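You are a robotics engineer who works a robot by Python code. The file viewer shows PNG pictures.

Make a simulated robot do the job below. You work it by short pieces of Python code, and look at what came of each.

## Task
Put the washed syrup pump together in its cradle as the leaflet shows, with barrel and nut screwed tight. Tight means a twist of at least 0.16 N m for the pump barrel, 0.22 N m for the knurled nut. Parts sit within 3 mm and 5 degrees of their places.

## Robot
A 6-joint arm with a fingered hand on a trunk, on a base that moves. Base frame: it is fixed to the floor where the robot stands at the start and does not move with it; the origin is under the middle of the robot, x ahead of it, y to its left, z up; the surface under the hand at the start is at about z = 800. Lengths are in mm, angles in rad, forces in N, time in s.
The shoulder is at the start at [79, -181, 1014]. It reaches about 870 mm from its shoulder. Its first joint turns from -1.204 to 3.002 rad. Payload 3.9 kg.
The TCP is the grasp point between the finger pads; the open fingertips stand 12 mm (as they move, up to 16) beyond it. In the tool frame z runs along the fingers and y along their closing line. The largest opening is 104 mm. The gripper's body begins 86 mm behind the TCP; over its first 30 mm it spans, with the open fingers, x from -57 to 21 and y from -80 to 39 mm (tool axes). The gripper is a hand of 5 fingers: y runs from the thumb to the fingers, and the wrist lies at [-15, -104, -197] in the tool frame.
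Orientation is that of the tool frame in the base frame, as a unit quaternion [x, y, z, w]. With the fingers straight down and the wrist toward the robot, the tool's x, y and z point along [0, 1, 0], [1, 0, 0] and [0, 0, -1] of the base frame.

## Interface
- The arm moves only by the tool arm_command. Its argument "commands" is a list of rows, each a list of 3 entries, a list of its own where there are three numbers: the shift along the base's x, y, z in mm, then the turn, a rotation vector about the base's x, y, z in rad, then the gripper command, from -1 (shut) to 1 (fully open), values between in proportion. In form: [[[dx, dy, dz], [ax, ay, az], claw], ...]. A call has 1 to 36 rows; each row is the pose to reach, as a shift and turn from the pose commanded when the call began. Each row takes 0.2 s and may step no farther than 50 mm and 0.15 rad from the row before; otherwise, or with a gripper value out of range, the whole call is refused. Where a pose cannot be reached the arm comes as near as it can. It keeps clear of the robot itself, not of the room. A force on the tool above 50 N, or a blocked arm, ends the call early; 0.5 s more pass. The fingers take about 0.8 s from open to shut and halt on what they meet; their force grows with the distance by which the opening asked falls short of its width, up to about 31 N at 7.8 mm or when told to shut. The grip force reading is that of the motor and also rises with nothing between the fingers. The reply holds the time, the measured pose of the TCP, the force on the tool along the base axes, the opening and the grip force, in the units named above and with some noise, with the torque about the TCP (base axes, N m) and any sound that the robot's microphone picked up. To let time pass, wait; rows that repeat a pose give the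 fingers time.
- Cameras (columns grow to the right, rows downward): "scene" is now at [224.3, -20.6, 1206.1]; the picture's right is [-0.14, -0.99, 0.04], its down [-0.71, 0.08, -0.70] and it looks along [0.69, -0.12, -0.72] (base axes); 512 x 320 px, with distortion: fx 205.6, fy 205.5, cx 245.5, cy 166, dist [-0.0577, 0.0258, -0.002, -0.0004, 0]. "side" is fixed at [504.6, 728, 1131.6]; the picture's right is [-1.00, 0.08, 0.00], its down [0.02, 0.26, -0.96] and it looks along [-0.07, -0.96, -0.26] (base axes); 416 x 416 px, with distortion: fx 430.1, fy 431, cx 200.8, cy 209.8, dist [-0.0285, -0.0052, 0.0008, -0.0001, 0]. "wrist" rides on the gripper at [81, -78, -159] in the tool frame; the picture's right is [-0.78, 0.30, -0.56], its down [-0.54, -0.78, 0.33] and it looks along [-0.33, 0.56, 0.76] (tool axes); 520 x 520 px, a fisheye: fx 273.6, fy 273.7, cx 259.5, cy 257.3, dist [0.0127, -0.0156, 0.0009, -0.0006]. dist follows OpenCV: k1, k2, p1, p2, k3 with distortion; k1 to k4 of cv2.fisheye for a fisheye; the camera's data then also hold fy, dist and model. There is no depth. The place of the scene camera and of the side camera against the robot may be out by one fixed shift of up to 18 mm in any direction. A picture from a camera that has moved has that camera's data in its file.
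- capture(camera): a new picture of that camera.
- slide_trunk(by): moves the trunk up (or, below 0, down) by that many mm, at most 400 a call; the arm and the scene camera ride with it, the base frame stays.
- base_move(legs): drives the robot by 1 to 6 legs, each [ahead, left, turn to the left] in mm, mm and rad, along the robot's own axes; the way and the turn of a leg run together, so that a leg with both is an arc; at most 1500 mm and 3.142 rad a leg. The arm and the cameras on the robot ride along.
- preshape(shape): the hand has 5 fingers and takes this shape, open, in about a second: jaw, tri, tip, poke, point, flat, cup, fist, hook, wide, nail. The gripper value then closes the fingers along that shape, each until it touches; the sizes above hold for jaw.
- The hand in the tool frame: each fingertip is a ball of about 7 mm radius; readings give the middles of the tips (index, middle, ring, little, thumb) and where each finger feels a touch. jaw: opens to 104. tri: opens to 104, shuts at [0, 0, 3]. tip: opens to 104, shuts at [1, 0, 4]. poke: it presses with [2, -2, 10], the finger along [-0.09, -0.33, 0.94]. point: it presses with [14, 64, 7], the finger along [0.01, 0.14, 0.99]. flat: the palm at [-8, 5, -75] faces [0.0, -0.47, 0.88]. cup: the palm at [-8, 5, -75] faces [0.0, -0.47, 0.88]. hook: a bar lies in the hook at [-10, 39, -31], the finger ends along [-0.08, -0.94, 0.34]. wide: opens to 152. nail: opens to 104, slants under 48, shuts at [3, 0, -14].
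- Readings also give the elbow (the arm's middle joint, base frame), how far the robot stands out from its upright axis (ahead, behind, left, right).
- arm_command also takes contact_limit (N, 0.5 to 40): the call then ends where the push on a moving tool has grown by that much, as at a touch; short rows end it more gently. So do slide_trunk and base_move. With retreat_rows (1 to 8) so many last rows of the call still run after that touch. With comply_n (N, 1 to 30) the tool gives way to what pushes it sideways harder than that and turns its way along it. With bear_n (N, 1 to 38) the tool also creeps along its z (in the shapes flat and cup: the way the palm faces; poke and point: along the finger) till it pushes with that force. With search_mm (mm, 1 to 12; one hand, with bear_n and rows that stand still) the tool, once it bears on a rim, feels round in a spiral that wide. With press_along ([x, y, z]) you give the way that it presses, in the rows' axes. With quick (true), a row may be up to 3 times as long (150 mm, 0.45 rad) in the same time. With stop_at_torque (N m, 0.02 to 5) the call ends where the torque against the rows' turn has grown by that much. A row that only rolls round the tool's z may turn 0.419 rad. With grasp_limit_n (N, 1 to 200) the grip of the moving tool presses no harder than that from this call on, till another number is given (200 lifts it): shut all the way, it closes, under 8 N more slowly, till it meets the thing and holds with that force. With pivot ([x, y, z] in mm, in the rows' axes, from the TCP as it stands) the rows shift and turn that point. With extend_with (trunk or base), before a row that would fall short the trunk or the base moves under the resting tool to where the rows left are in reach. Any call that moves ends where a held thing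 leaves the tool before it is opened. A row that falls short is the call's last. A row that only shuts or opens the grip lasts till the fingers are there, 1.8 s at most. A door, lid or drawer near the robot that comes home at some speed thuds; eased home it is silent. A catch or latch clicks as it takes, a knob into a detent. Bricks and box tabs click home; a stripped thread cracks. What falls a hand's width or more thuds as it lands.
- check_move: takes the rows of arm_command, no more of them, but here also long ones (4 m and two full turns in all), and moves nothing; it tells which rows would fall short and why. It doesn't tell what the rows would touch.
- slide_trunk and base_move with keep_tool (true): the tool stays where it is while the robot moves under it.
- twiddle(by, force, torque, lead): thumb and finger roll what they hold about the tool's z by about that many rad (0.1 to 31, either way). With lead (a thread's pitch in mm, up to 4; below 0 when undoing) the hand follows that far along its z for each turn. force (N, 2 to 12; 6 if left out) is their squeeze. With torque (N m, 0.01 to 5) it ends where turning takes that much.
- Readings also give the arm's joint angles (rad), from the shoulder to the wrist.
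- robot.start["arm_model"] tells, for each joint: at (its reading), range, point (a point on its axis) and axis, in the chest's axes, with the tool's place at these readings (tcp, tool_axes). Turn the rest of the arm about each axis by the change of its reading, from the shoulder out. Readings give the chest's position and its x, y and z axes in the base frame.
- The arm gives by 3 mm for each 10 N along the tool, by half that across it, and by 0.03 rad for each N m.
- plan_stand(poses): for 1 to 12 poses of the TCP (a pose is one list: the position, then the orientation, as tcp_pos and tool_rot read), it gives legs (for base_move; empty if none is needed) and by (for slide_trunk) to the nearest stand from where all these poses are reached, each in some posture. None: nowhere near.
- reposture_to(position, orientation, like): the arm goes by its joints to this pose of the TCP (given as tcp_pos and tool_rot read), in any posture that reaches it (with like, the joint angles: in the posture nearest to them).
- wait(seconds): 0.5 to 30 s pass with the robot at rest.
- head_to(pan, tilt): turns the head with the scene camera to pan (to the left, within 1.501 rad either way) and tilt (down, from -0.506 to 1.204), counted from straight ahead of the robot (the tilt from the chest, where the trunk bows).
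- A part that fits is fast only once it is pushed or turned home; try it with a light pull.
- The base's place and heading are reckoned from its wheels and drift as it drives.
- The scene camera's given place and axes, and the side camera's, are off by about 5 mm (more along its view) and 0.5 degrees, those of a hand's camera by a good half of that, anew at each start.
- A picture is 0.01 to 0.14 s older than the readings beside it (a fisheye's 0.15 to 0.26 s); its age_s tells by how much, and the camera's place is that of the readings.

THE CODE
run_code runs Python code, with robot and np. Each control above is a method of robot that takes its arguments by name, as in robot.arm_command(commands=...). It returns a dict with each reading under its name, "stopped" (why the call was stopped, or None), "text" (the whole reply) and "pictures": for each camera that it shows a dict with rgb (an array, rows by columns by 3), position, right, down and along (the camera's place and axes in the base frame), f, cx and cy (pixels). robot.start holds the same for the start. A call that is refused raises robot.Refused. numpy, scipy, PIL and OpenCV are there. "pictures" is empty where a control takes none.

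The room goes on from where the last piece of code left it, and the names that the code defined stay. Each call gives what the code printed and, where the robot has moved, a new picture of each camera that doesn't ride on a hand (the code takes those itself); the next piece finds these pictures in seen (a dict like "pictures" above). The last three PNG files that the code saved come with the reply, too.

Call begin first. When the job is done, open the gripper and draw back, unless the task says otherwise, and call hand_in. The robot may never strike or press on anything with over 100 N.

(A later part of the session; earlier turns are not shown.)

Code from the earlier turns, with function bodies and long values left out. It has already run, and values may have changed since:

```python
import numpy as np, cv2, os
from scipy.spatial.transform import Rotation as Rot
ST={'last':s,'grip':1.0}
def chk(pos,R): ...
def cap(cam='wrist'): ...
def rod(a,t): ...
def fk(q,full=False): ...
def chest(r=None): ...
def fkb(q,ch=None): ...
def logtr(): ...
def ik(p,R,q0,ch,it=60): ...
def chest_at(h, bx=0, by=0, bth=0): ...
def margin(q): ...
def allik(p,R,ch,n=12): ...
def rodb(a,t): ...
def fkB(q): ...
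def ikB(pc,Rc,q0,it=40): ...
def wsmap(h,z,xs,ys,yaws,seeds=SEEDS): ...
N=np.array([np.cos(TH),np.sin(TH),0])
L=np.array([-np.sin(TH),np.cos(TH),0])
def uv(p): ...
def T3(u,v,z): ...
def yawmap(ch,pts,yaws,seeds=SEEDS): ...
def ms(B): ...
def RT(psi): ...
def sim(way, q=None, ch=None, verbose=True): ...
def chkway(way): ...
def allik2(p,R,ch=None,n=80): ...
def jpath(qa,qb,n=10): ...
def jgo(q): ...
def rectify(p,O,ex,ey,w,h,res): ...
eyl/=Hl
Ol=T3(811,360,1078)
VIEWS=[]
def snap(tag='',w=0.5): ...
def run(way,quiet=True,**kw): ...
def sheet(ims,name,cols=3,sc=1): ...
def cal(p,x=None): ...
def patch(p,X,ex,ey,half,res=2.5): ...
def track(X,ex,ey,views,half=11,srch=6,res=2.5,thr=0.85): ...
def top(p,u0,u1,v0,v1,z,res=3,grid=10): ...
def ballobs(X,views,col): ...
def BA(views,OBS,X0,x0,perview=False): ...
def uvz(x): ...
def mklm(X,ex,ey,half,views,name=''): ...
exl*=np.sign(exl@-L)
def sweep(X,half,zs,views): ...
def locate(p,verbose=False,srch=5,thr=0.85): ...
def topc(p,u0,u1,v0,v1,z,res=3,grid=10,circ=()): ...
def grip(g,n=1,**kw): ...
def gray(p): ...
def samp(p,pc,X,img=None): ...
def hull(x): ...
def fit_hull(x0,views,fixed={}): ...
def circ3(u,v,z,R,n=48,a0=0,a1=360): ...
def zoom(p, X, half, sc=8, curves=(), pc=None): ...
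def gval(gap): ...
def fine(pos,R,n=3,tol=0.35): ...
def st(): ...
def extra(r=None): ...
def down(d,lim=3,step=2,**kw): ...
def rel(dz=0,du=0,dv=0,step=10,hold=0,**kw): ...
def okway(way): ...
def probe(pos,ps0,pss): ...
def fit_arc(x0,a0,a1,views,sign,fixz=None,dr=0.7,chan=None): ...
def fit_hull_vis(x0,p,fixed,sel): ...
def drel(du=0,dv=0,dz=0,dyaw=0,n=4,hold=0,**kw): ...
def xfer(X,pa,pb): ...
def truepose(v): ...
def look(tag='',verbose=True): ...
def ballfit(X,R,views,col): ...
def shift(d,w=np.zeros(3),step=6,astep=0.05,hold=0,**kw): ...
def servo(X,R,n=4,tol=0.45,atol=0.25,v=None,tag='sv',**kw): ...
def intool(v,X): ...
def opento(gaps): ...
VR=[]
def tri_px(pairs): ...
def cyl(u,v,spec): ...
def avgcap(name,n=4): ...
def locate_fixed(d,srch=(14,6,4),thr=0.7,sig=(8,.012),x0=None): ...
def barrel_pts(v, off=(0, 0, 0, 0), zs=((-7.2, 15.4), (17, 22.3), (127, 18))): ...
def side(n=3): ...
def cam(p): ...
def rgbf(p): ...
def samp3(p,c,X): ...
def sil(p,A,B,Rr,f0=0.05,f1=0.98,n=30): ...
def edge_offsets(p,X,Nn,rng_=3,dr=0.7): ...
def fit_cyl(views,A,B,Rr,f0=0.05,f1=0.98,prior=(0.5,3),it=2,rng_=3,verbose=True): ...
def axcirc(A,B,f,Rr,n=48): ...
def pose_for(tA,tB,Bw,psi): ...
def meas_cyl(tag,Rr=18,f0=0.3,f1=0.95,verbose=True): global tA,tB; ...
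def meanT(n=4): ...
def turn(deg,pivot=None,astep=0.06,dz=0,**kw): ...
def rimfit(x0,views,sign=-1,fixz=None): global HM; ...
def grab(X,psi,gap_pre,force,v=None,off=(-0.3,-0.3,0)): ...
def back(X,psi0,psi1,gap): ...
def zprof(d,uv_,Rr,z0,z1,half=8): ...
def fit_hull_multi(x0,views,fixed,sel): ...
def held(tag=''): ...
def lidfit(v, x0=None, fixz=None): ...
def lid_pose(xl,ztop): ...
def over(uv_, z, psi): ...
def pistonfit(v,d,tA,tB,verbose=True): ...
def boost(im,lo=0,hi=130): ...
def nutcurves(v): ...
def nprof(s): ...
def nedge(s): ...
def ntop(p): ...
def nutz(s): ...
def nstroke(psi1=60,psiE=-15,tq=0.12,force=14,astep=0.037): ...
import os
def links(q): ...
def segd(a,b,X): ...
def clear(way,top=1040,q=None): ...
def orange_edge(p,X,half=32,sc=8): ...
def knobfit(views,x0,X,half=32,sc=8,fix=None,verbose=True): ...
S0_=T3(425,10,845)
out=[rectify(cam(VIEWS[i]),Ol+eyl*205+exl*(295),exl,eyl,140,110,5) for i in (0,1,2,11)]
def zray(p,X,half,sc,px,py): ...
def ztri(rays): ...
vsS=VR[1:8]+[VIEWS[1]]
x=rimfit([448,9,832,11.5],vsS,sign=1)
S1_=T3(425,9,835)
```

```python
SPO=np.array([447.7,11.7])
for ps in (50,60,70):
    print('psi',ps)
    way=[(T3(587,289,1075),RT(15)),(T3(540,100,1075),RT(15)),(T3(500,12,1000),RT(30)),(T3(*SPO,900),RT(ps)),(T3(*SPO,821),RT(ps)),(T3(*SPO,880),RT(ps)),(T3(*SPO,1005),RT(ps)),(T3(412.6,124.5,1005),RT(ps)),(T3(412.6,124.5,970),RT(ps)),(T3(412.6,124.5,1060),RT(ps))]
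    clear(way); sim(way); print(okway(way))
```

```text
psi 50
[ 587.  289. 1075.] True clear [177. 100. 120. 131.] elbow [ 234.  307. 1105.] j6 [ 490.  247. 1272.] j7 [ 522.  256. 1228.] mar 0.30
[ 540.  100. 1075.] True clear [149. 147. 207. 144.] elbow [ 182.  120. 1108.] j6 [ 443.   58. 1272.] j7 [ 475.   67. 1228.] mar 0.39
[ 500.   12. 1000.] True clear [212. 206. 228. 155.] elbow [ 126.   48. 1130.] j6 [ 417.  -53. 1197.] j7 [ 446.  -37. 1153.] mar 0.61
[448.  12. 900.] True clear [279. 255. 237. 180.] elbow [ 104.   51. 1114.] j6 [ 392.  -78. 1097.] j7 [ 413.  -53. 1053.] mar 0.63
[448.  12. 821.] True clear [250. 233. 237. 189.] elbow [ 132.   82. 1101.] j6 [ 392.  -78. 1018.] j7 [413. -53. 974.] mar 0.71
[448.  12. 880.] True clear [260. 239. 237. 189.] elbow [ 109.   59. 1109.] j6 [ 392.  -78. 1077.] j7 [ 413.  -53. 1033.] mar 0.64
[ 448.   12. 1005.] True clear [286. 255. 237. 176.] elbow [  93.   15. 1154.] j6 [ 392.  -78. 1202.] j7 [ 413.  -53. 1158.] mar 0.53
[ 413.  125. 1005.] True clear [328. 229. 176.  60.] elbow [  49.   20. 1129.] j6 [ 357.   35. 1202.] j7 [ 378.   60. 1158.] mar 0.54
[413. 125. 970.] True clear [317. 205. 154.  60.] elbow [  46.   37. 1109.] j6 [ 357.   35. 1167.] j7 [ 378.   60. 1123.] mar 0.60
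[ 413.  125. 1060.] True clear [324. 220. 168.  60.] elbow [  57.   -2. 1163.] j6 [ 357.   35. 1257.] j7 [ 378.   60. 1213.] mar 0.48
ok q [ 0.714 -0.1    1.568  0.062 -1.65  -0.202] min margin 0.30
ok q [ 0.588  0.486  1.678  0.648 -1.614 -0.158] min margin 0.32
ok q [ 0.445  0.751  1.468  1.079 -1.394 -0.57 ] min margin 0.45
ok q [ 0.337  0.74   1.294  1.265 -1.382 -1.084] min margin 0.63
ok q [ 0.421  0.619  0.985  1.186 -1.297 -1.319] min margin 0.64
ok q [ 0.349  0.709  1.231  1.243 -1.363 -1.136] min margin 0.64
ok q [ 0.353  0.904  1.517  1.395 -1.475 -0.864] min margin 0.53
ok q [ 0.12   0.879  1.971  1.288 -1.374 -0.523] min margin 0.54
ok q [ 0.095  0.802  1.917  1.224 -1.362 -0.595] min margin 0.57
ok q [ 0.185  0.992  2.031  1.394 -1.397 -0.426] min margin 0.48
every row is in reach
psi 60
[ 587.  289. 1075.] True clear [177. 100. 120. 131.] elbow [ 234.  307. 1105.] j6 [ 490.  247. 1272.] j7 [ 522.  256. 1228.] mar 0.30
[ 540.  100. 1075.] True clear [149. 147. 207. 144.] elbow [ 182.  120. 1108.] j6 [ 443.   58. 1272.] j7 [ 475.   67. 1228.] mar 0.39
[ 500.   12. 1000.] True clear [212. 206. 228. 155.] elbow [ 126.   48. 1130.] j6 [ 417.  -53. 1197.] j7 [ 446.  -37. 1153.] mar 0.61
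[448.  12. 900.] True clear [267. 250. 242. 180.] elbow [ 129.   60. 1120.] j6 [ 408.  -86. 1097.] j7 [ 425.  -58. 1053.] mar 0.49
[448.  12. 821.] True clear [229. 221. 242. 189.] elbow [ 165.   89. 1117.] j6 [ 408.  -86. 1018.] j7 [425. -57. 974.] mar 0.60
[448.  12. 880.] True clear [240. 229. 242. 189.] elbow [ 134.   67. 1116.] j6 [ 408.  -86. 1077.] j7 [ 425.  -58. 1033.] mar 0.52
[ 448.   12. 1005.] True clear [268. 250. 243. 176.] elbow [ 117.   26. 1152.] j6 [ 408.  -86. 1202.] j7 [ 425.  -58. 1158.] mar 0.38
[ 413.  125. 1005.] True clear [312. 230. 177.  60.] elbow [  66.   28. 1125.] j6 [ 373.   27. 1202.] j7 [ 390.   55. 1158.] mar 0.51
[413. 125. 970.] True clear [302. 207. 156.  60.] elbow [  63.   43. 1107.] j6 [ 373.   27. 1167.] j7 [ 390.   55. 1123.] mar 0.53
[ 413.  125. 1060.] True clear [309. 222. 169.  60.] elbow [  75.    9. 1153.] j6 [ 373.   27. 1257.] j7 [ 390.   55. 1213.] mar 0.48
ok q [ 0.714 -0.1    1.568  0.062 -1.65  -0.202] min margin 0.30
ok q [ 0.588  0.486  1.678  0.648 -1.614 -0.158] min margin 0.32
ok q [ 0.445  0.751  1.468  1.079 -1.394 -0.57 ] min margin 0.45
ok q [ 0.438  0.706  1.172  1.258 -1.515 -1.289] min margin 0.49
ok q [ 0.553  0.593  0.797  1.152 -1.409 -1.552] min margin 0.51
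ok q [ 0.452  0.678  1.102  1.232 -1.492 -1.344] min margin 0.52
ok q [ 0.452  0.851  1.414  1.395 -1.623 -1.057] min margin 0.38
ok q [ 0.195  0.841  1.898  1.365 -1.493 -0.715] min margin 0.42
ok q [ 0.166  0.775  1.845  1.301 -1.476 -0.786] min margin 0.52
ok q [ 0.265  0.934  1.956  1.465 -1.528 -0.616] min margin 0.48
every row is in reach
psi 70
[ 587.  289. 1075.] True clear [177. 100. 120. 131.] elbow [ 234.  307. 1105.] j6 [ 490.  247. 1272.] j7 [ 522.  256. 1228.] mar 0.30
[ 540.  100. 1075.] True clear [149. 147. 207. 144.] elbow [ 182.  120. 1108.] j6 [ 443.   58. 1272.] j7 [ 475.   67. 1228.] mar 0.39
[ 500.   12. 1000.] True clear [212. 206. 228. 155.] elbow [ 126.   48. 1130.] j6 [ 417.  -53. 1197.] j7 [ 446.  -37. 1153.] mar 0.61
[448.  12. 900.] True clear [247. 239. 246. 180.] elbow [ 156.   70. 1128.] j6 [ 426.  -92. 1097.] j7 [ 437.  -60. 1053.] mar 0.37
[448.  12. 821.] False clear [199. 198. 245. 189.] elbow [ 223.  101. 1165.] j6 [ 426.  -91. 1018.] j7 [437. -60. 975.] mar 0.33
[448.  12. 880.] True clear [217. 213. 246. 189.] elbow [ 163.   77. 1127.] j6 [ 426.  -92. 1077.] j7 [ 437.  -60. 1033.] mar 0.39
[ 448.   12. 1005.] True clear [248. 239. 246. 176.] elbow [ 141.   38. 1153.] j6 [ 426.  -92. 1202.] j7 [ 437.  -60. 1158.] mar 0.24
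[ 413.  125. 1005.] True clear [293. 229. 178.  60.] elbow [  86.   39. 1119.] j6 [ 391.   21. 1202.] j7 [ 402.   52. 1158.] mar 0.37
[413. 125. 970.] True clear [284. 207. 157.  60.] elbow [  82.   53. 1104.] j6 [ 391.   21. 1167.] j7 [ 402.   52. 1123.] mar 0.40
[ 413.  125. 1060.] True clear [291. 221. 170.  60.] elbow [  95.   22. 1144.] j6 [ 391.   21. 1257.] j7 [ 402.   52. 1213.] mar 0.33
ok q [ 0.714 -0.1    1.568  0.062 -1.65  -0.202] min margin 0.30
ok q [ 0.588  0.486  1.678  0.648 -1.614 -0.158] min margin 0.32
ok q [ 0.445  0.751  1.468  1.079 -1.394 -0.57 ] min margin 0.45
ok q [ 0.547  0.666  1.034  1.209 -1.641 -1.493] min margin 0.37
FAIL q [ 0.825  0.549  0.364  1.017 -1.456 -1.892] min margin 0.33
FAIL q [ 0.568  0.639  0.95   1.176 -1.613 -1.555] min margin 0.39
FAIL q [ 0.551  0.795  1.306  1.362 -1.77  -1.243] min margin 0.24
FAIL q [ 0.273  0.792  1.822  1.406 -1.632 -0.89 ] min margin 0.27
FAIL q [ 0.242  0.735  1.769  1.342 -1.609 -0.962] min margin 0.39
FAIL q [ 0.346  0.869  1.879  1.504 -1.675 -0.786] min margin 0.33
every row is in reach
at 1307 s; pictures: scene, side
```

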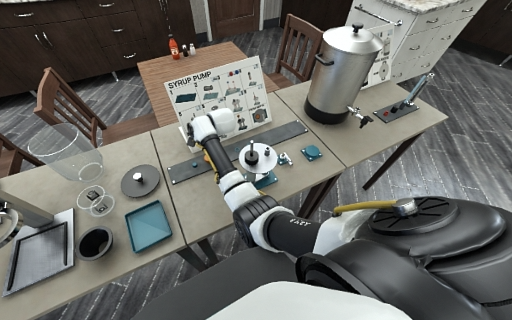

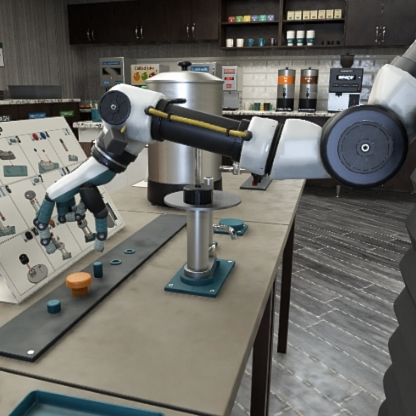

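```python
PS=57
run([(T3(587,289,1075),RT(15))],step=20)
run([(T3(540,100,1080),RT(15)),(T3(500,12,1000),RT(30))],step=30)
w1=look('sp1')
grip(gval(40),1)
run([(T3(*SPO,900),RT(PS))],step=25)
w2=look('sp2')
run([(T3(*SPO,868),RT(PS))],step=12)
w3=look('sp3'); extra(); s=side(4)
def spout_model(u,v,z0,ang,R=Rot.identity()):
    # z0: socket top
    d=np.cos(np.radians(ang))*N+np.sin(np.radians(ang))*L; O=T3(u,v,z0); Z=np.array([0,0,1.])
    pl=np.array([O+a*d+b*Z for a,b in SPL]); pl=np.vstack([np.linspace(a,b,max(2,int(np.linalg.norm(b-a)/2)),endpoint=False) for a,b in zip(pl[:-1],pl[1:])]+[pl[-1:]])
    return [circ3(u,v,z0,12)[0],circ3(u,v,z0-20,12)[0],pl]
SPL=[(0,0),(0,14),(4,18),(55,20),(64,14),(67,2)]
cur=spout_model(*SPO,827.3,177.7)
sheet([zoom(p,S1_,50,5,cur) for p in (w1,w2,w3,s,VIEWS[333],VIEWS[190])],'c.png',3)
```

```text
sp1 n 42 true uvz [ 499.1    10.94 1000.44] psi 29.72 tilt [-0.01  0.05] read [499.5  10.7 999.9] F [ 0.2  0.  -0.3]
sp2 n 37 true uvz [446.98  12.72 899.39] psi 57.40 tilt [0.03 0.29] read [446.9  12.8 900. ] F [-0.1  0.1  0.1]
sp3 n 40 true uvz [448.86  11.13 867.16] psi 57.34 tilt [ 0.13 -0.25] read [449.1  10.8 868.2] F [ 0.  -0.4  0.6]
mean force: [-0.12, -0.38, 0.58]
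fingertips: [[8.7, 27.0, 3.6], [-9.0, 27.9, 4.8], [-25.4, -7.2, -54.3], [-36.1, -8.2, -61.4], [-0.8, -28.3, 2.3]]
at 1319 s; pictures: scene, side, c.png
```

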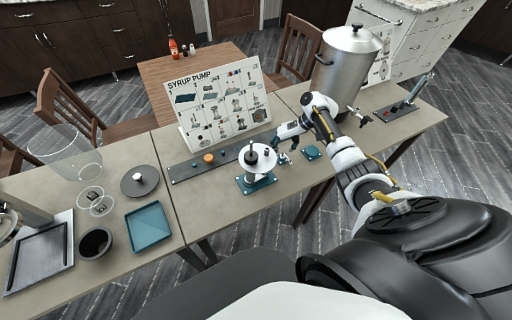

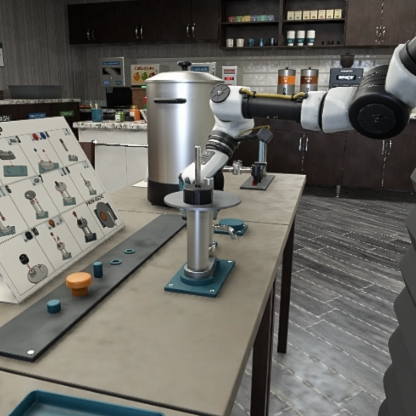

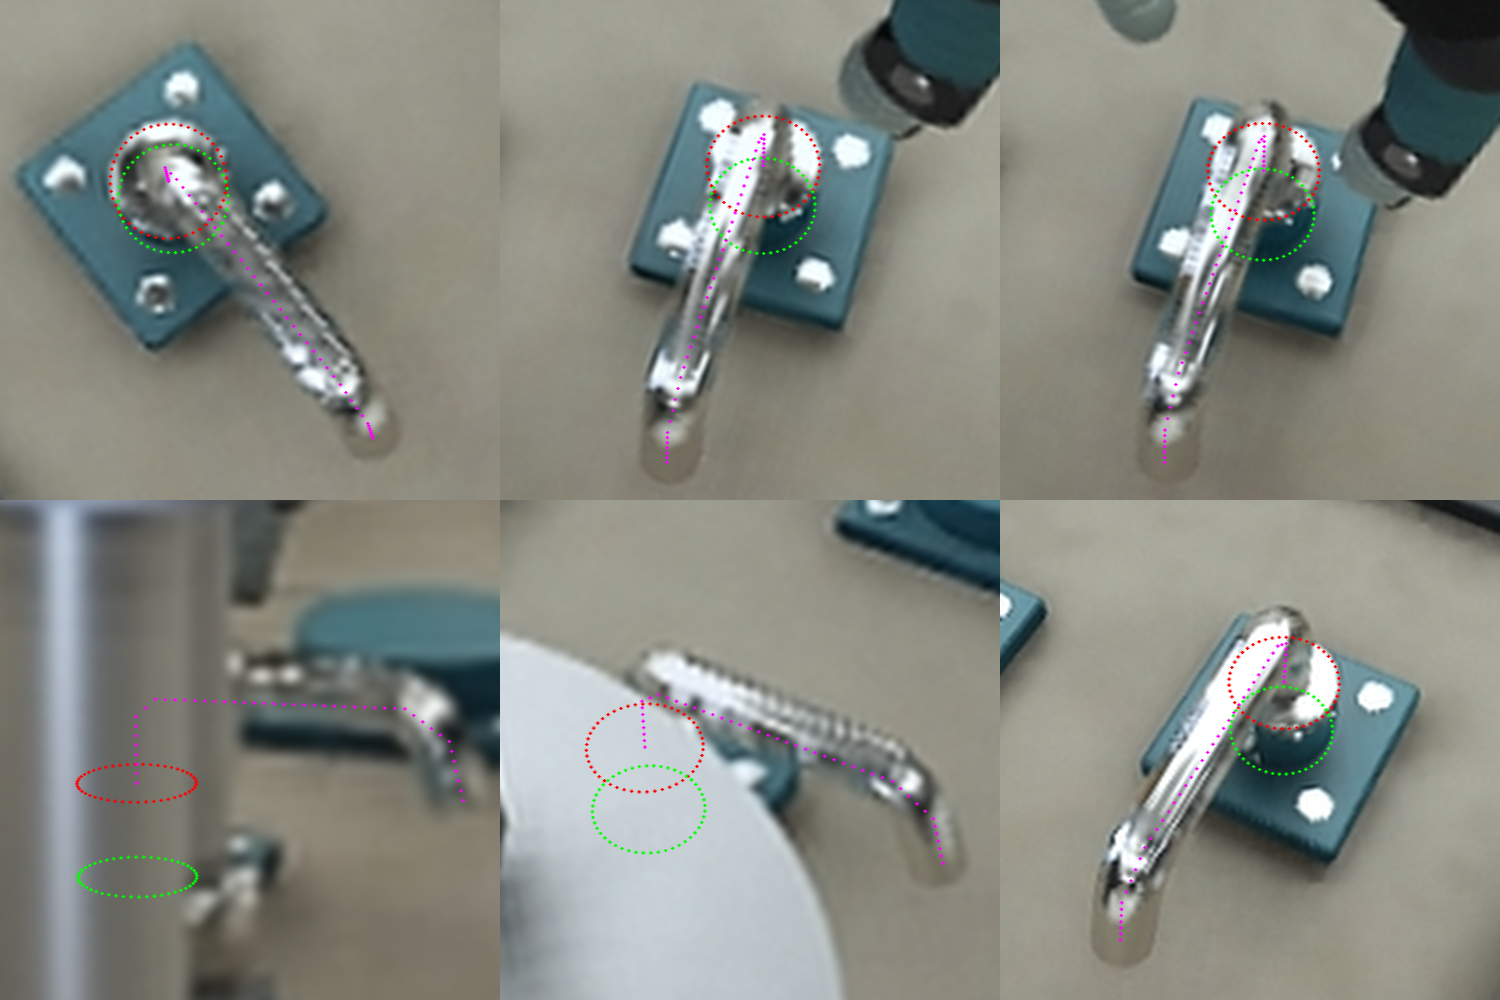

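```python
SPL=[(0,0),(0,17),(7,24),(55,21),(63,13),(66,1)]
x=rimfit([447.7,11.7,827.3,12],vsS+[w1,w2,w3,VIEWS[227],VIEWS[190]],sign=1); print(x)
R=RT(PS); off=np.array([0,0.4,0])
v=servo(T3(*SPO,845)-R.apply(off),R,v=w3,n=3,tol=0.6,atol=0.4,contact_limit=3)
v=servo(T3(*SPO,823)-R.apply(off),R,v=v,n=4,tol=0.5,atol=0.3,contact_limit=3); extra()
cur=spout_model(*SPO,827.3,177.7)
tips=np.array(ST['last']['fingertips']); print([uvz(v['T']+v['R'].apply(t)).round(1) for t in tips])
sheet([zoom(v,S1_,60,6,cur),zoom(v,S1_,60,6)],'c.png',2)
```

```text
[447.64   11.593 827.791  12.193]
servo 2 n 40 err [ 0.05  0.   -0.55] rot [-0.03  0.05 -0.2 ] F [-0.1  0.2 -0.1]
servo 1 n 37 err [-0.27  0.24 -0.08] rot [-0.02  0.04 -0.22] F [-0.2  0.   0.3]
mean force: [-0.16, 0.07, 0.28]
fingertips: [[8.7, 27.0, 3.6], [-9.0, 27.9, 4.8], [-25.4, -7.2, -54.3], [-36.1, -8.2, -61.4], [-0.8, -28.3, 2.3]]
[array([454.7,  39. , 819.3]), array([470. ,  30. , 818.1]), array([464.6,  -8.3, 877.2]), array([473. , -15. , 884.3]), array([432.4, -12.5, 820.6])]
at 1323 s; pictures: scene, side, c.png
```

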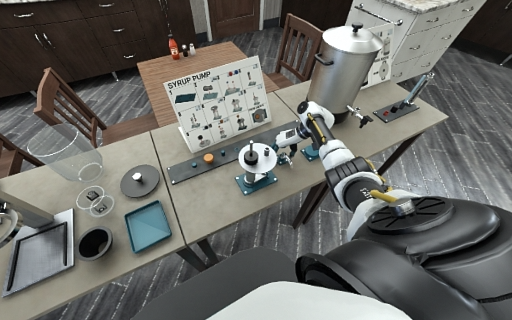

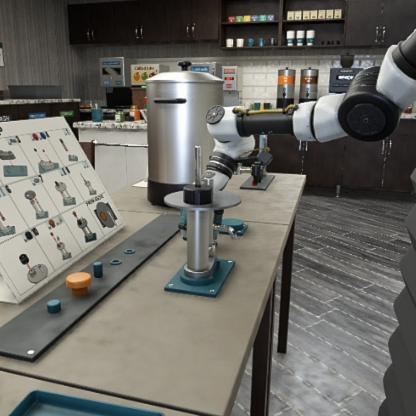

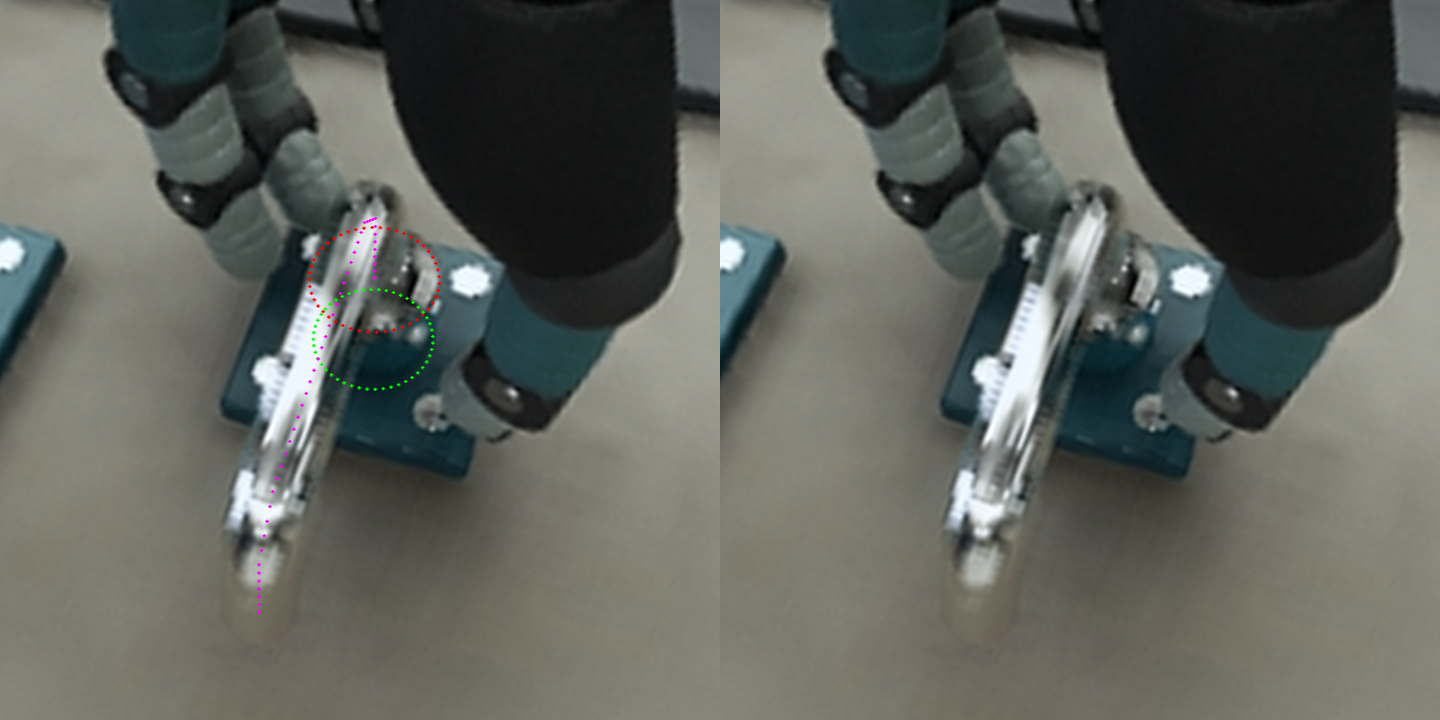

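```python
v_pre=v
grip(gval(28),2); grip(-1,3,grasp_limit_n=6); st(); extra(); grip(-1,2,grasp_limit_n=15); st(); extra()
v=look('sp_g'); v_g=v
tS=intool(v,T3(*SPO,827.5)); print('socket top in tool',tS.round(2))
sheet([zoom(v_pre,S1_,60,6,cur),zoom(v,S1_,60,6,cur)],'c.png',2)
```

```text
uvz [448.1  11.2 823. ] psi 56.8 tilt [-0.1 -0.1] F [ 0.  -0.2  0.3] T [-0.01 -0.01 -0.02] gap 18.0 gf 4.6 stop None
mean force: [-0.04, -0.16, 0.29]
fingertips: [[9.0, 16.1, 4.2], [-8.6, 18.0, 3.9], [-24.2, -7.2, -61.0], [-35.9, -8.1, -67.2], [0.5, -15.9, 3.0]]
touch: [[6.3, 11.4, 4.3], [-5.7, 12.0, 4.6], -, -, [-0.2, -9.4, 3.1]]
joints allow a turn about the tool's z of: [3.491, -0.175]
uvz [448.3  11.1 823.1] psi 56.8 tilt [-0.1 -0.1] F [-0.  -0.7 -0.2] T [ 0.03 -0.02  0.  ] gap 16.1 gf 13.7 stop None
mean force: [-0.26, -0.62, -0.15]
fingertips: [[9.1, 15.3, 4.6], [-7.8, 15.6, 4.5], [-25.1, -5.1, -65.3], [-36.2, -5.9, -70.2], [0.2, -15.0, 2.9]]
touch: [[7.2, 11.2, 4.1], [-6.6, 11.6, 4.7], -, -, [0.0, -10.3, 3.8]]
joints allow a turn about the tool's z of: [3.491, -0.175]
sp_g n 37 true uvz [447.33  11.29 822.92] psi 56.77 tilt [-0.02 -0.04] read [448.   11.2 822.9] F [ 0.2 -0.7  0.1]
socket top in tool [-0.09  0.55 -4.58]
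at 1327 s; pictures: scene, side, c.png
```

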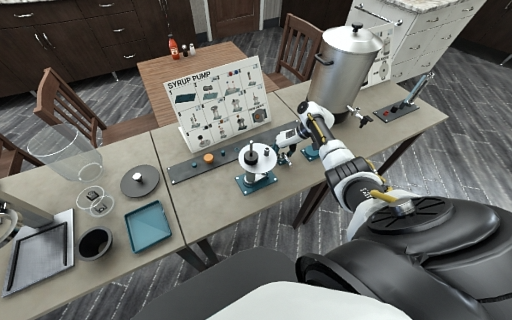

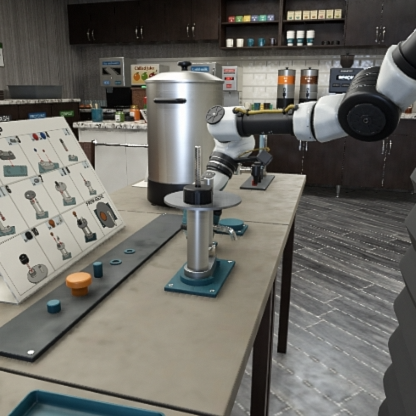

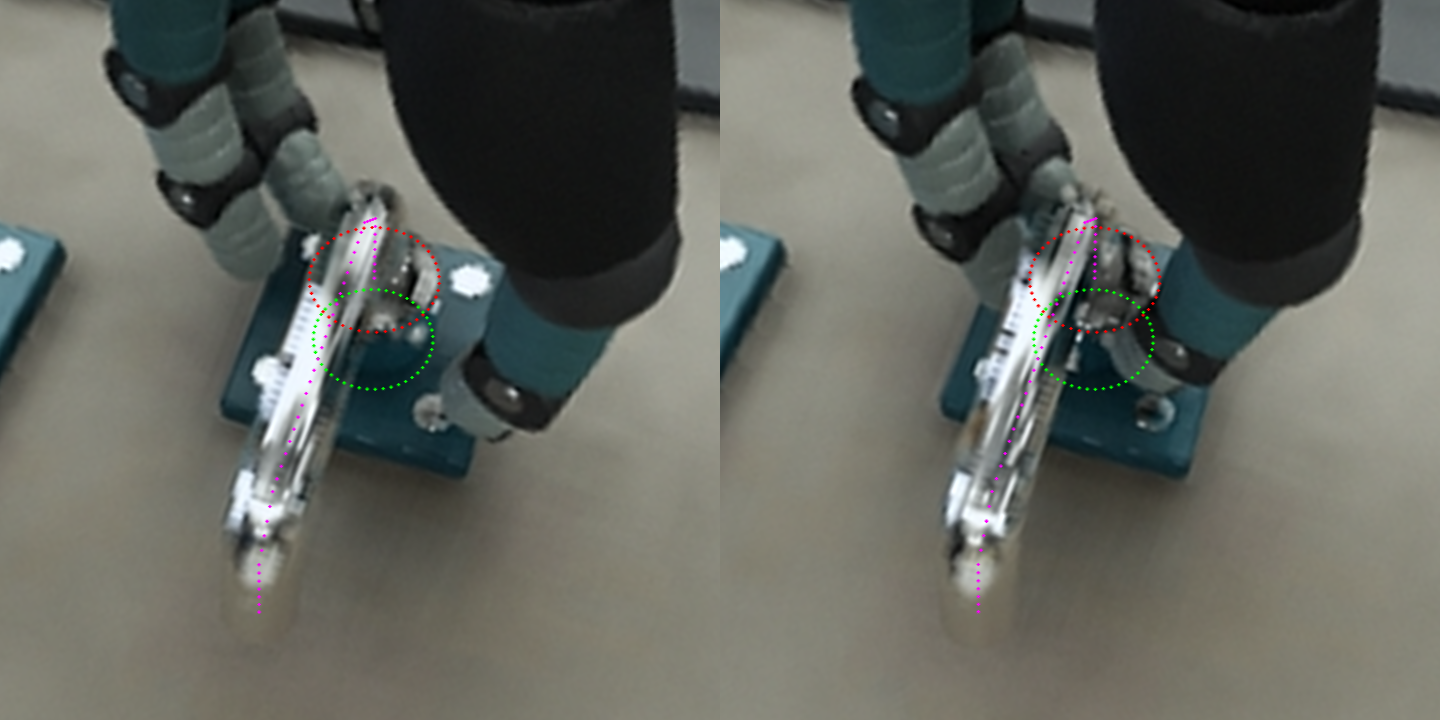

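```python
SM=[np.array([intool(v_g,x) for x in c]) for c in spout_model(*SPO,827.5,177.7)]
tS1=intool(v_g,S1_)
def sp_cur(v): return [v['T']+v['R'].apply(c) for c in SM], v['T']+v['R'].apply(tS1)
r=rel(dz=8,step=2,contact_limit=6); 
r=rel(dz=27,step=4,contact_limit=6); extra()
v=look('sp_l'); cur,Xc=sp_cur(v); s=side(4)
print(meanT(4))
sheet([zoom(v_g,S1_,60,6,sp_cur(v_g)[0]),zoom(v,Xc,60,6,cur),zoom(v,Xc,60,6),zoom(s,Xc,60,6,cur)],'c.png',2)
```

```text
uvz [447.4  10.4 831.9] psi 56.8 tilt [-0.1 -0.1] F [-1.7  0.  -0.7] T [-0.01  0.04  0.01] gap 17.5 gf 12.3 stop None
uvz [448.9  11.1 858.9] psi 56.8 tilt [-0.1 -0.1] F [-0.2  0.2 -0.7] T [-0.01 -0.    0.  ] gap 17.5 gf 13.6 stop None
fingertips: [[8.9, 14.6, 4.7], [-9.7, 15.6, 4.5], [-25.1, -5.1, -65.3], [-36.2, -5.9, -70.2], [0.0, -14.7, 2.9]]
touch: [[7.2, 11.0, 3.8], [-5.6, 12.0, 5.4], -, -, [0.2, -10.0, 2.4]]
joints allow a turn about the tool's z of: [3.665, -0.349]
sp_l n 39 true uvz [447.63  11.54 858.13] psi 56.80 tilt [-0.05 -0.04] read [448.9  11.2 858.7] F [ 0.1  0.1 -0.6]
(array([ 0.016, -0.037, -0.002]), array([-0.187,  0.006, -0.453]))
at 1333 s; pictures: scene, side, c.png
```

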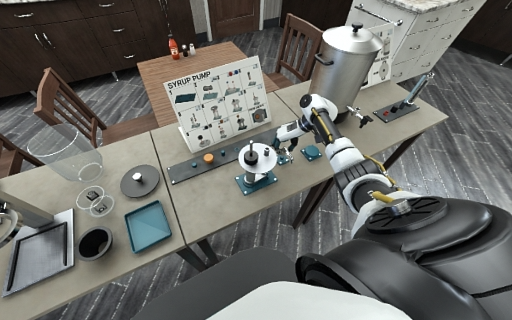

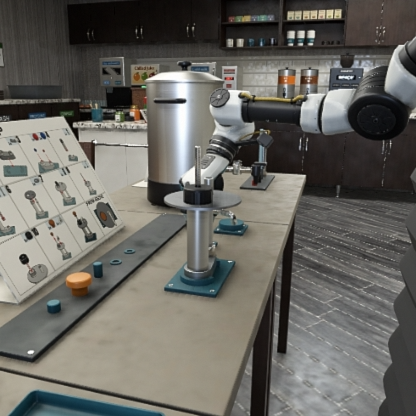

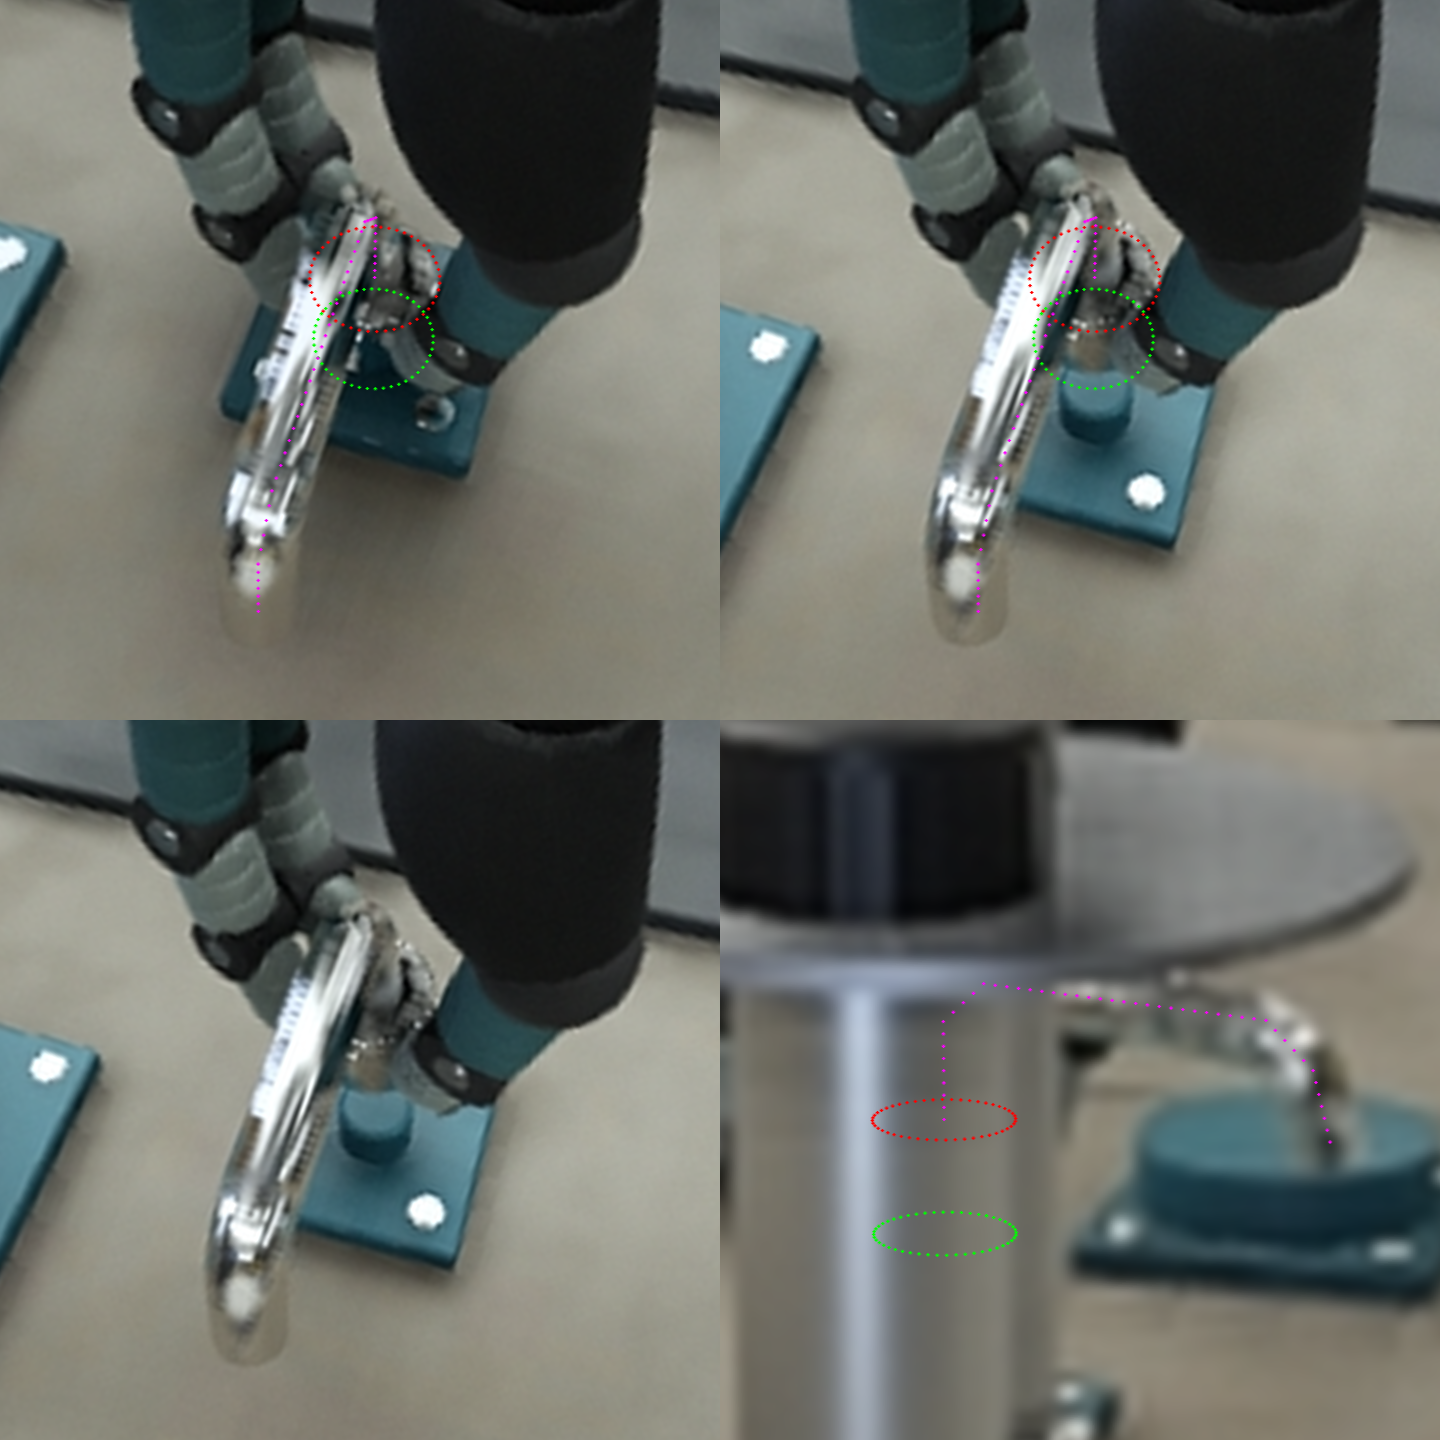

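```python
run([(T3(*SPO,1012),RT(PS))],step=15)
a1=look('t1')
run([(T3(440,85,1012),RT(PS))],step=15)
a2=look('t2'); s2=side(4)
run([(T3(425,105,1012),RT(PS))],step=10,contact_limit=4)
a3=look('t3'); s3=side(4)
x=rimfit([412.6,124.5,975.4,8.3],[a1,a2,a3],sign=1,fixz=975.4); print(x)
cur=cyl(x[0],x[1],[(975.4,8.3),(947.9,8.3)])
Xt=T3(412.6,124.5,975)
sheet([zoom(p,Xt,40,6,cur) for p in (a1,a2,a3)]+[zoom(s2,sp_cur(a2)[1],48,5,sp_cur(a2)[0]),zoom(s3,sp_cur(a3)[1],48,5,sp_cur(a3)[0]),zoom(s3,Xt,40,6,cur)],'c.png',3)
```

```text
t1 n 24 true uvz [ 445.34   11.3  1011.73] psi 57.32 tilt [ 0.   -0.05] read [ 444.2   10.8 1012.5] F [ 0.6  0.6 -0.4]
t2 n 12 true uvz [ 440.82   85.27 1011.92] psi 56.79 tilt [-0.07 -0.08] read [ 441.7   85.2 1011.6] F [-0.4 -0.1 -0.4]
t3 n 9 true uvz [ 425.63  105.54 1012.61] psi 57.29 tilt [0.16 0.33] read [ 425.6  106.2 1012. ] F [-0.2  0.4 -0.5]
[412.684 124.348 975.4     8.122]
at 1341 s; pictures: scene, side, c.png
```

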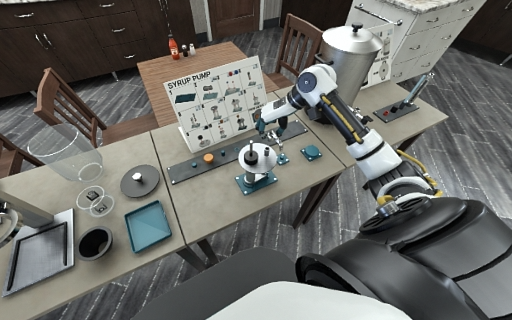

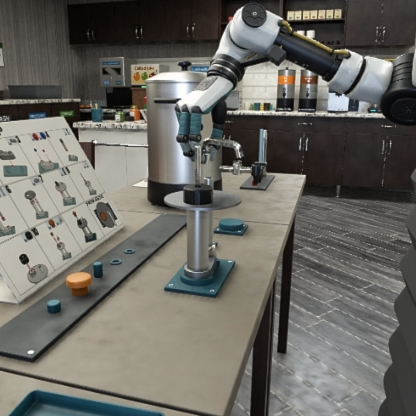

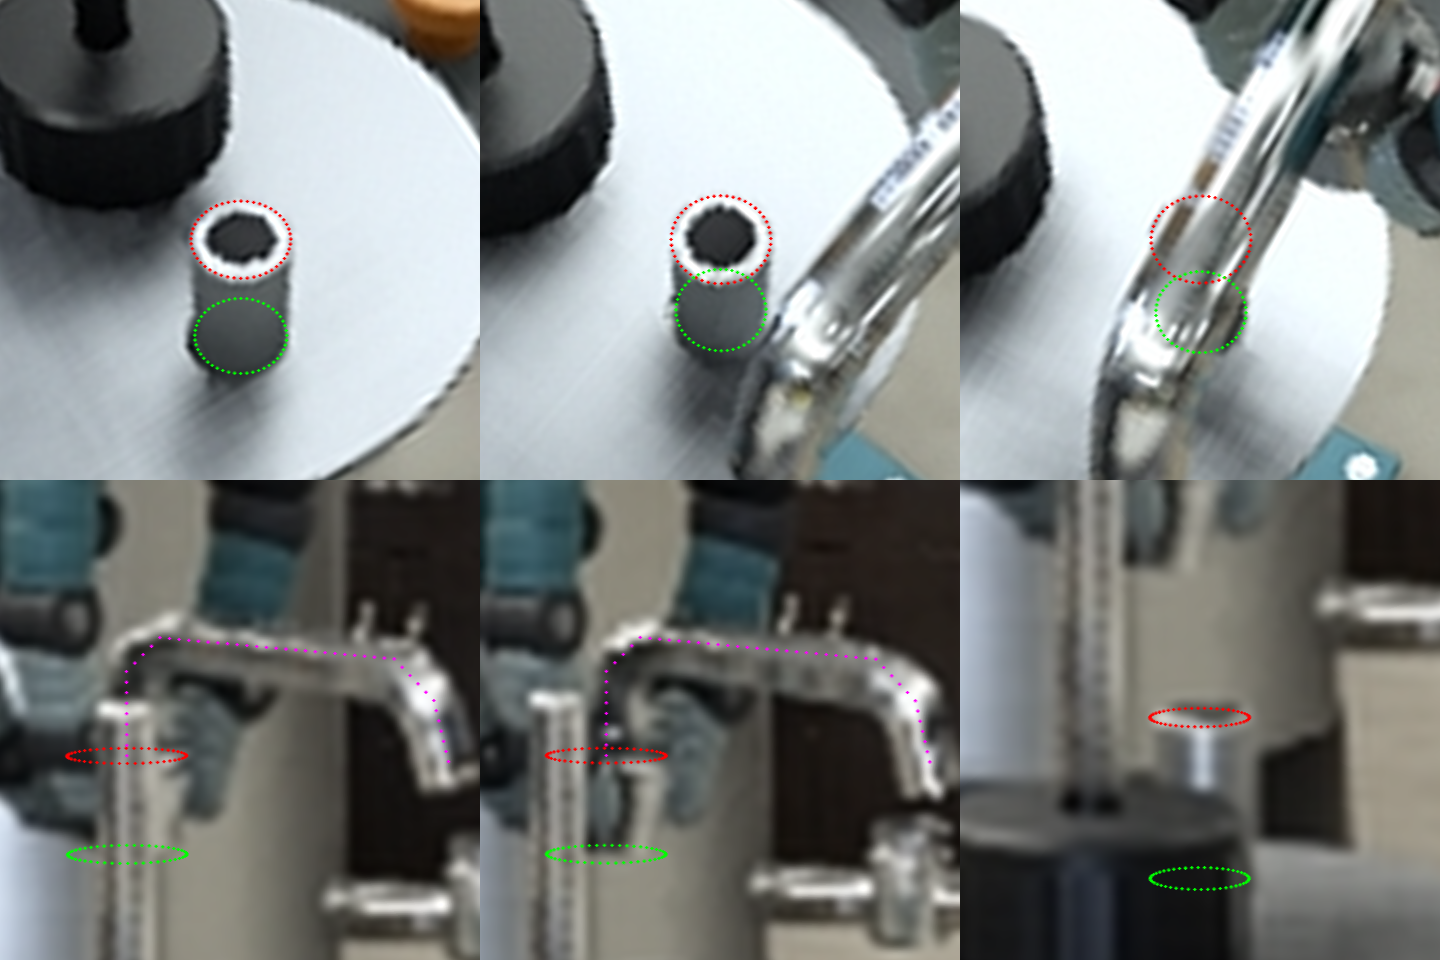

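```python
TT2=np.array([412.7,124.35])
R=RT(PS+0.5)
v=servo(T3(*TT2,1008)-R.apply(tS),R,v=a3,n=4,tol=0.5,atol=0.3,contact_limit=3)
s=side(6); cur,Xc=sp_cur(v); cur+=cyl(*TT2,[(975.4,8.3)])
Xz=T3(395,124.4,1000)
sheet([zoom(s,Xz,(60,45),6,cur),zoom(s,Xz,(60,45),6),zoom(v,Xc,(60,45),6,cur),zoom(v,Xc,(60,45),6)],'c.png',2)
```

```text
servo 2 n 10 err [ 0.08 -0.36  0.08] rot [ 0.    0.08 -0.2 ] F [ 0.   0.5 -0.4]
at 1344 s; pictures: scene, side, c.png
```

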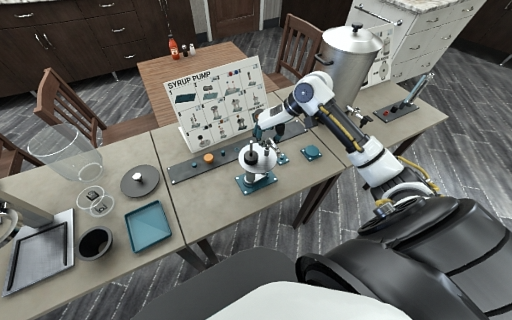

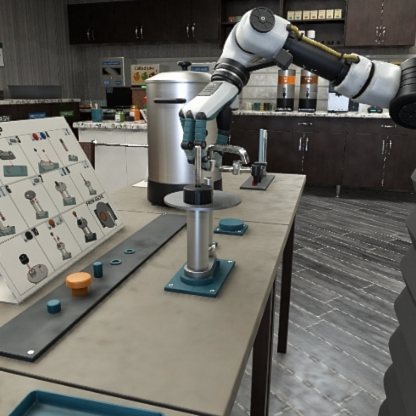

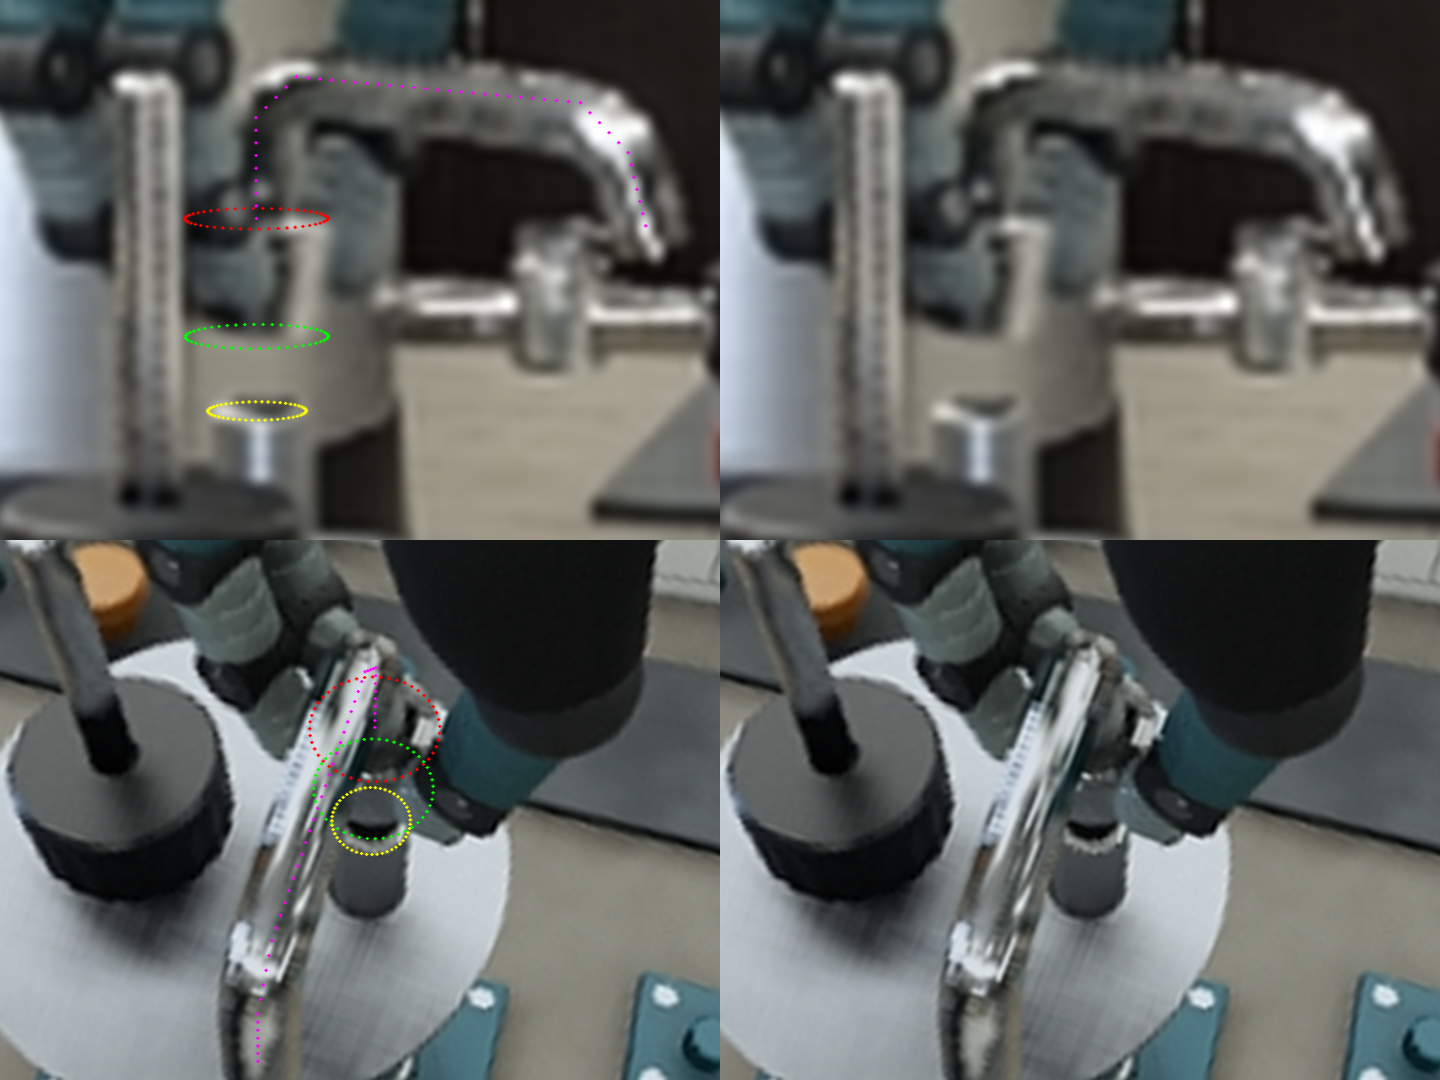

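```python
v=servo(T3(*TT2,997)-R.apply(tS),R,v=v,n=4,tol=0.45,atol=0.3,contact_limit=3)
s=side(4); cur,Xc=sp_cur(v); cur+=cyl(*TT2,[(975.4,8.3)]); ims=[zoom(s,Xz,(60,45),6,cur),zoom(v,Xc,(60,45),6,cur)]
r=down(10,lim=3,step=1); extra()
v=look('ins'); print('socket top',uvz(v['T']+v['R'].apply(tS)).round(2)); s=side(4); cur,Xc=sp_cur(v); cur+=cyl(*TT2,[(975.4,8.3)])
sheet(ims+[zoom(s,Xz,(60,45),6,cur),zoom(v,Xc,(60,45),6,cur)],'c.png',2)
```

```text
servo 3 n 11 err [-0.42 -0.06 -0.02] rot [-0.4  -0.12  0.29] F [-0.   0.2 -0.3]
uvz [411.7 124.9 982.6] psi 57.9 tilt [ 0.1 -0.5] F [-1.6  0.2  0.4] T [ 0.01 -0.02 -0.01] gap 16.9 gf 10.3 stop None
fingertips: [[8.8, 13.3, 2.9], [-8.4, 16.4, 4.0], [-25.1, -5.1, -65.3], [-36.2, -5.9, -70.2], [0.1, -16.3, 2.9]]
touch: [[6.3, 9.5, 2.8], [-7.3, 10.9, 4.5], -, -, [-0.1, -10.9, 2.6]]
joints allow a turn about the tool's z of: [2.618, -0.698]
ins n 13 true uvz [411.93 123.9  982.96] psi 57.79 tilt [ 0.11 -0.39] read [411.8 124.9 982.7] F [-1.4  0.7  0.4]
socket top [412.29 124.35 987.54]
at 1351 s; pictures: scene, side, c.png
```

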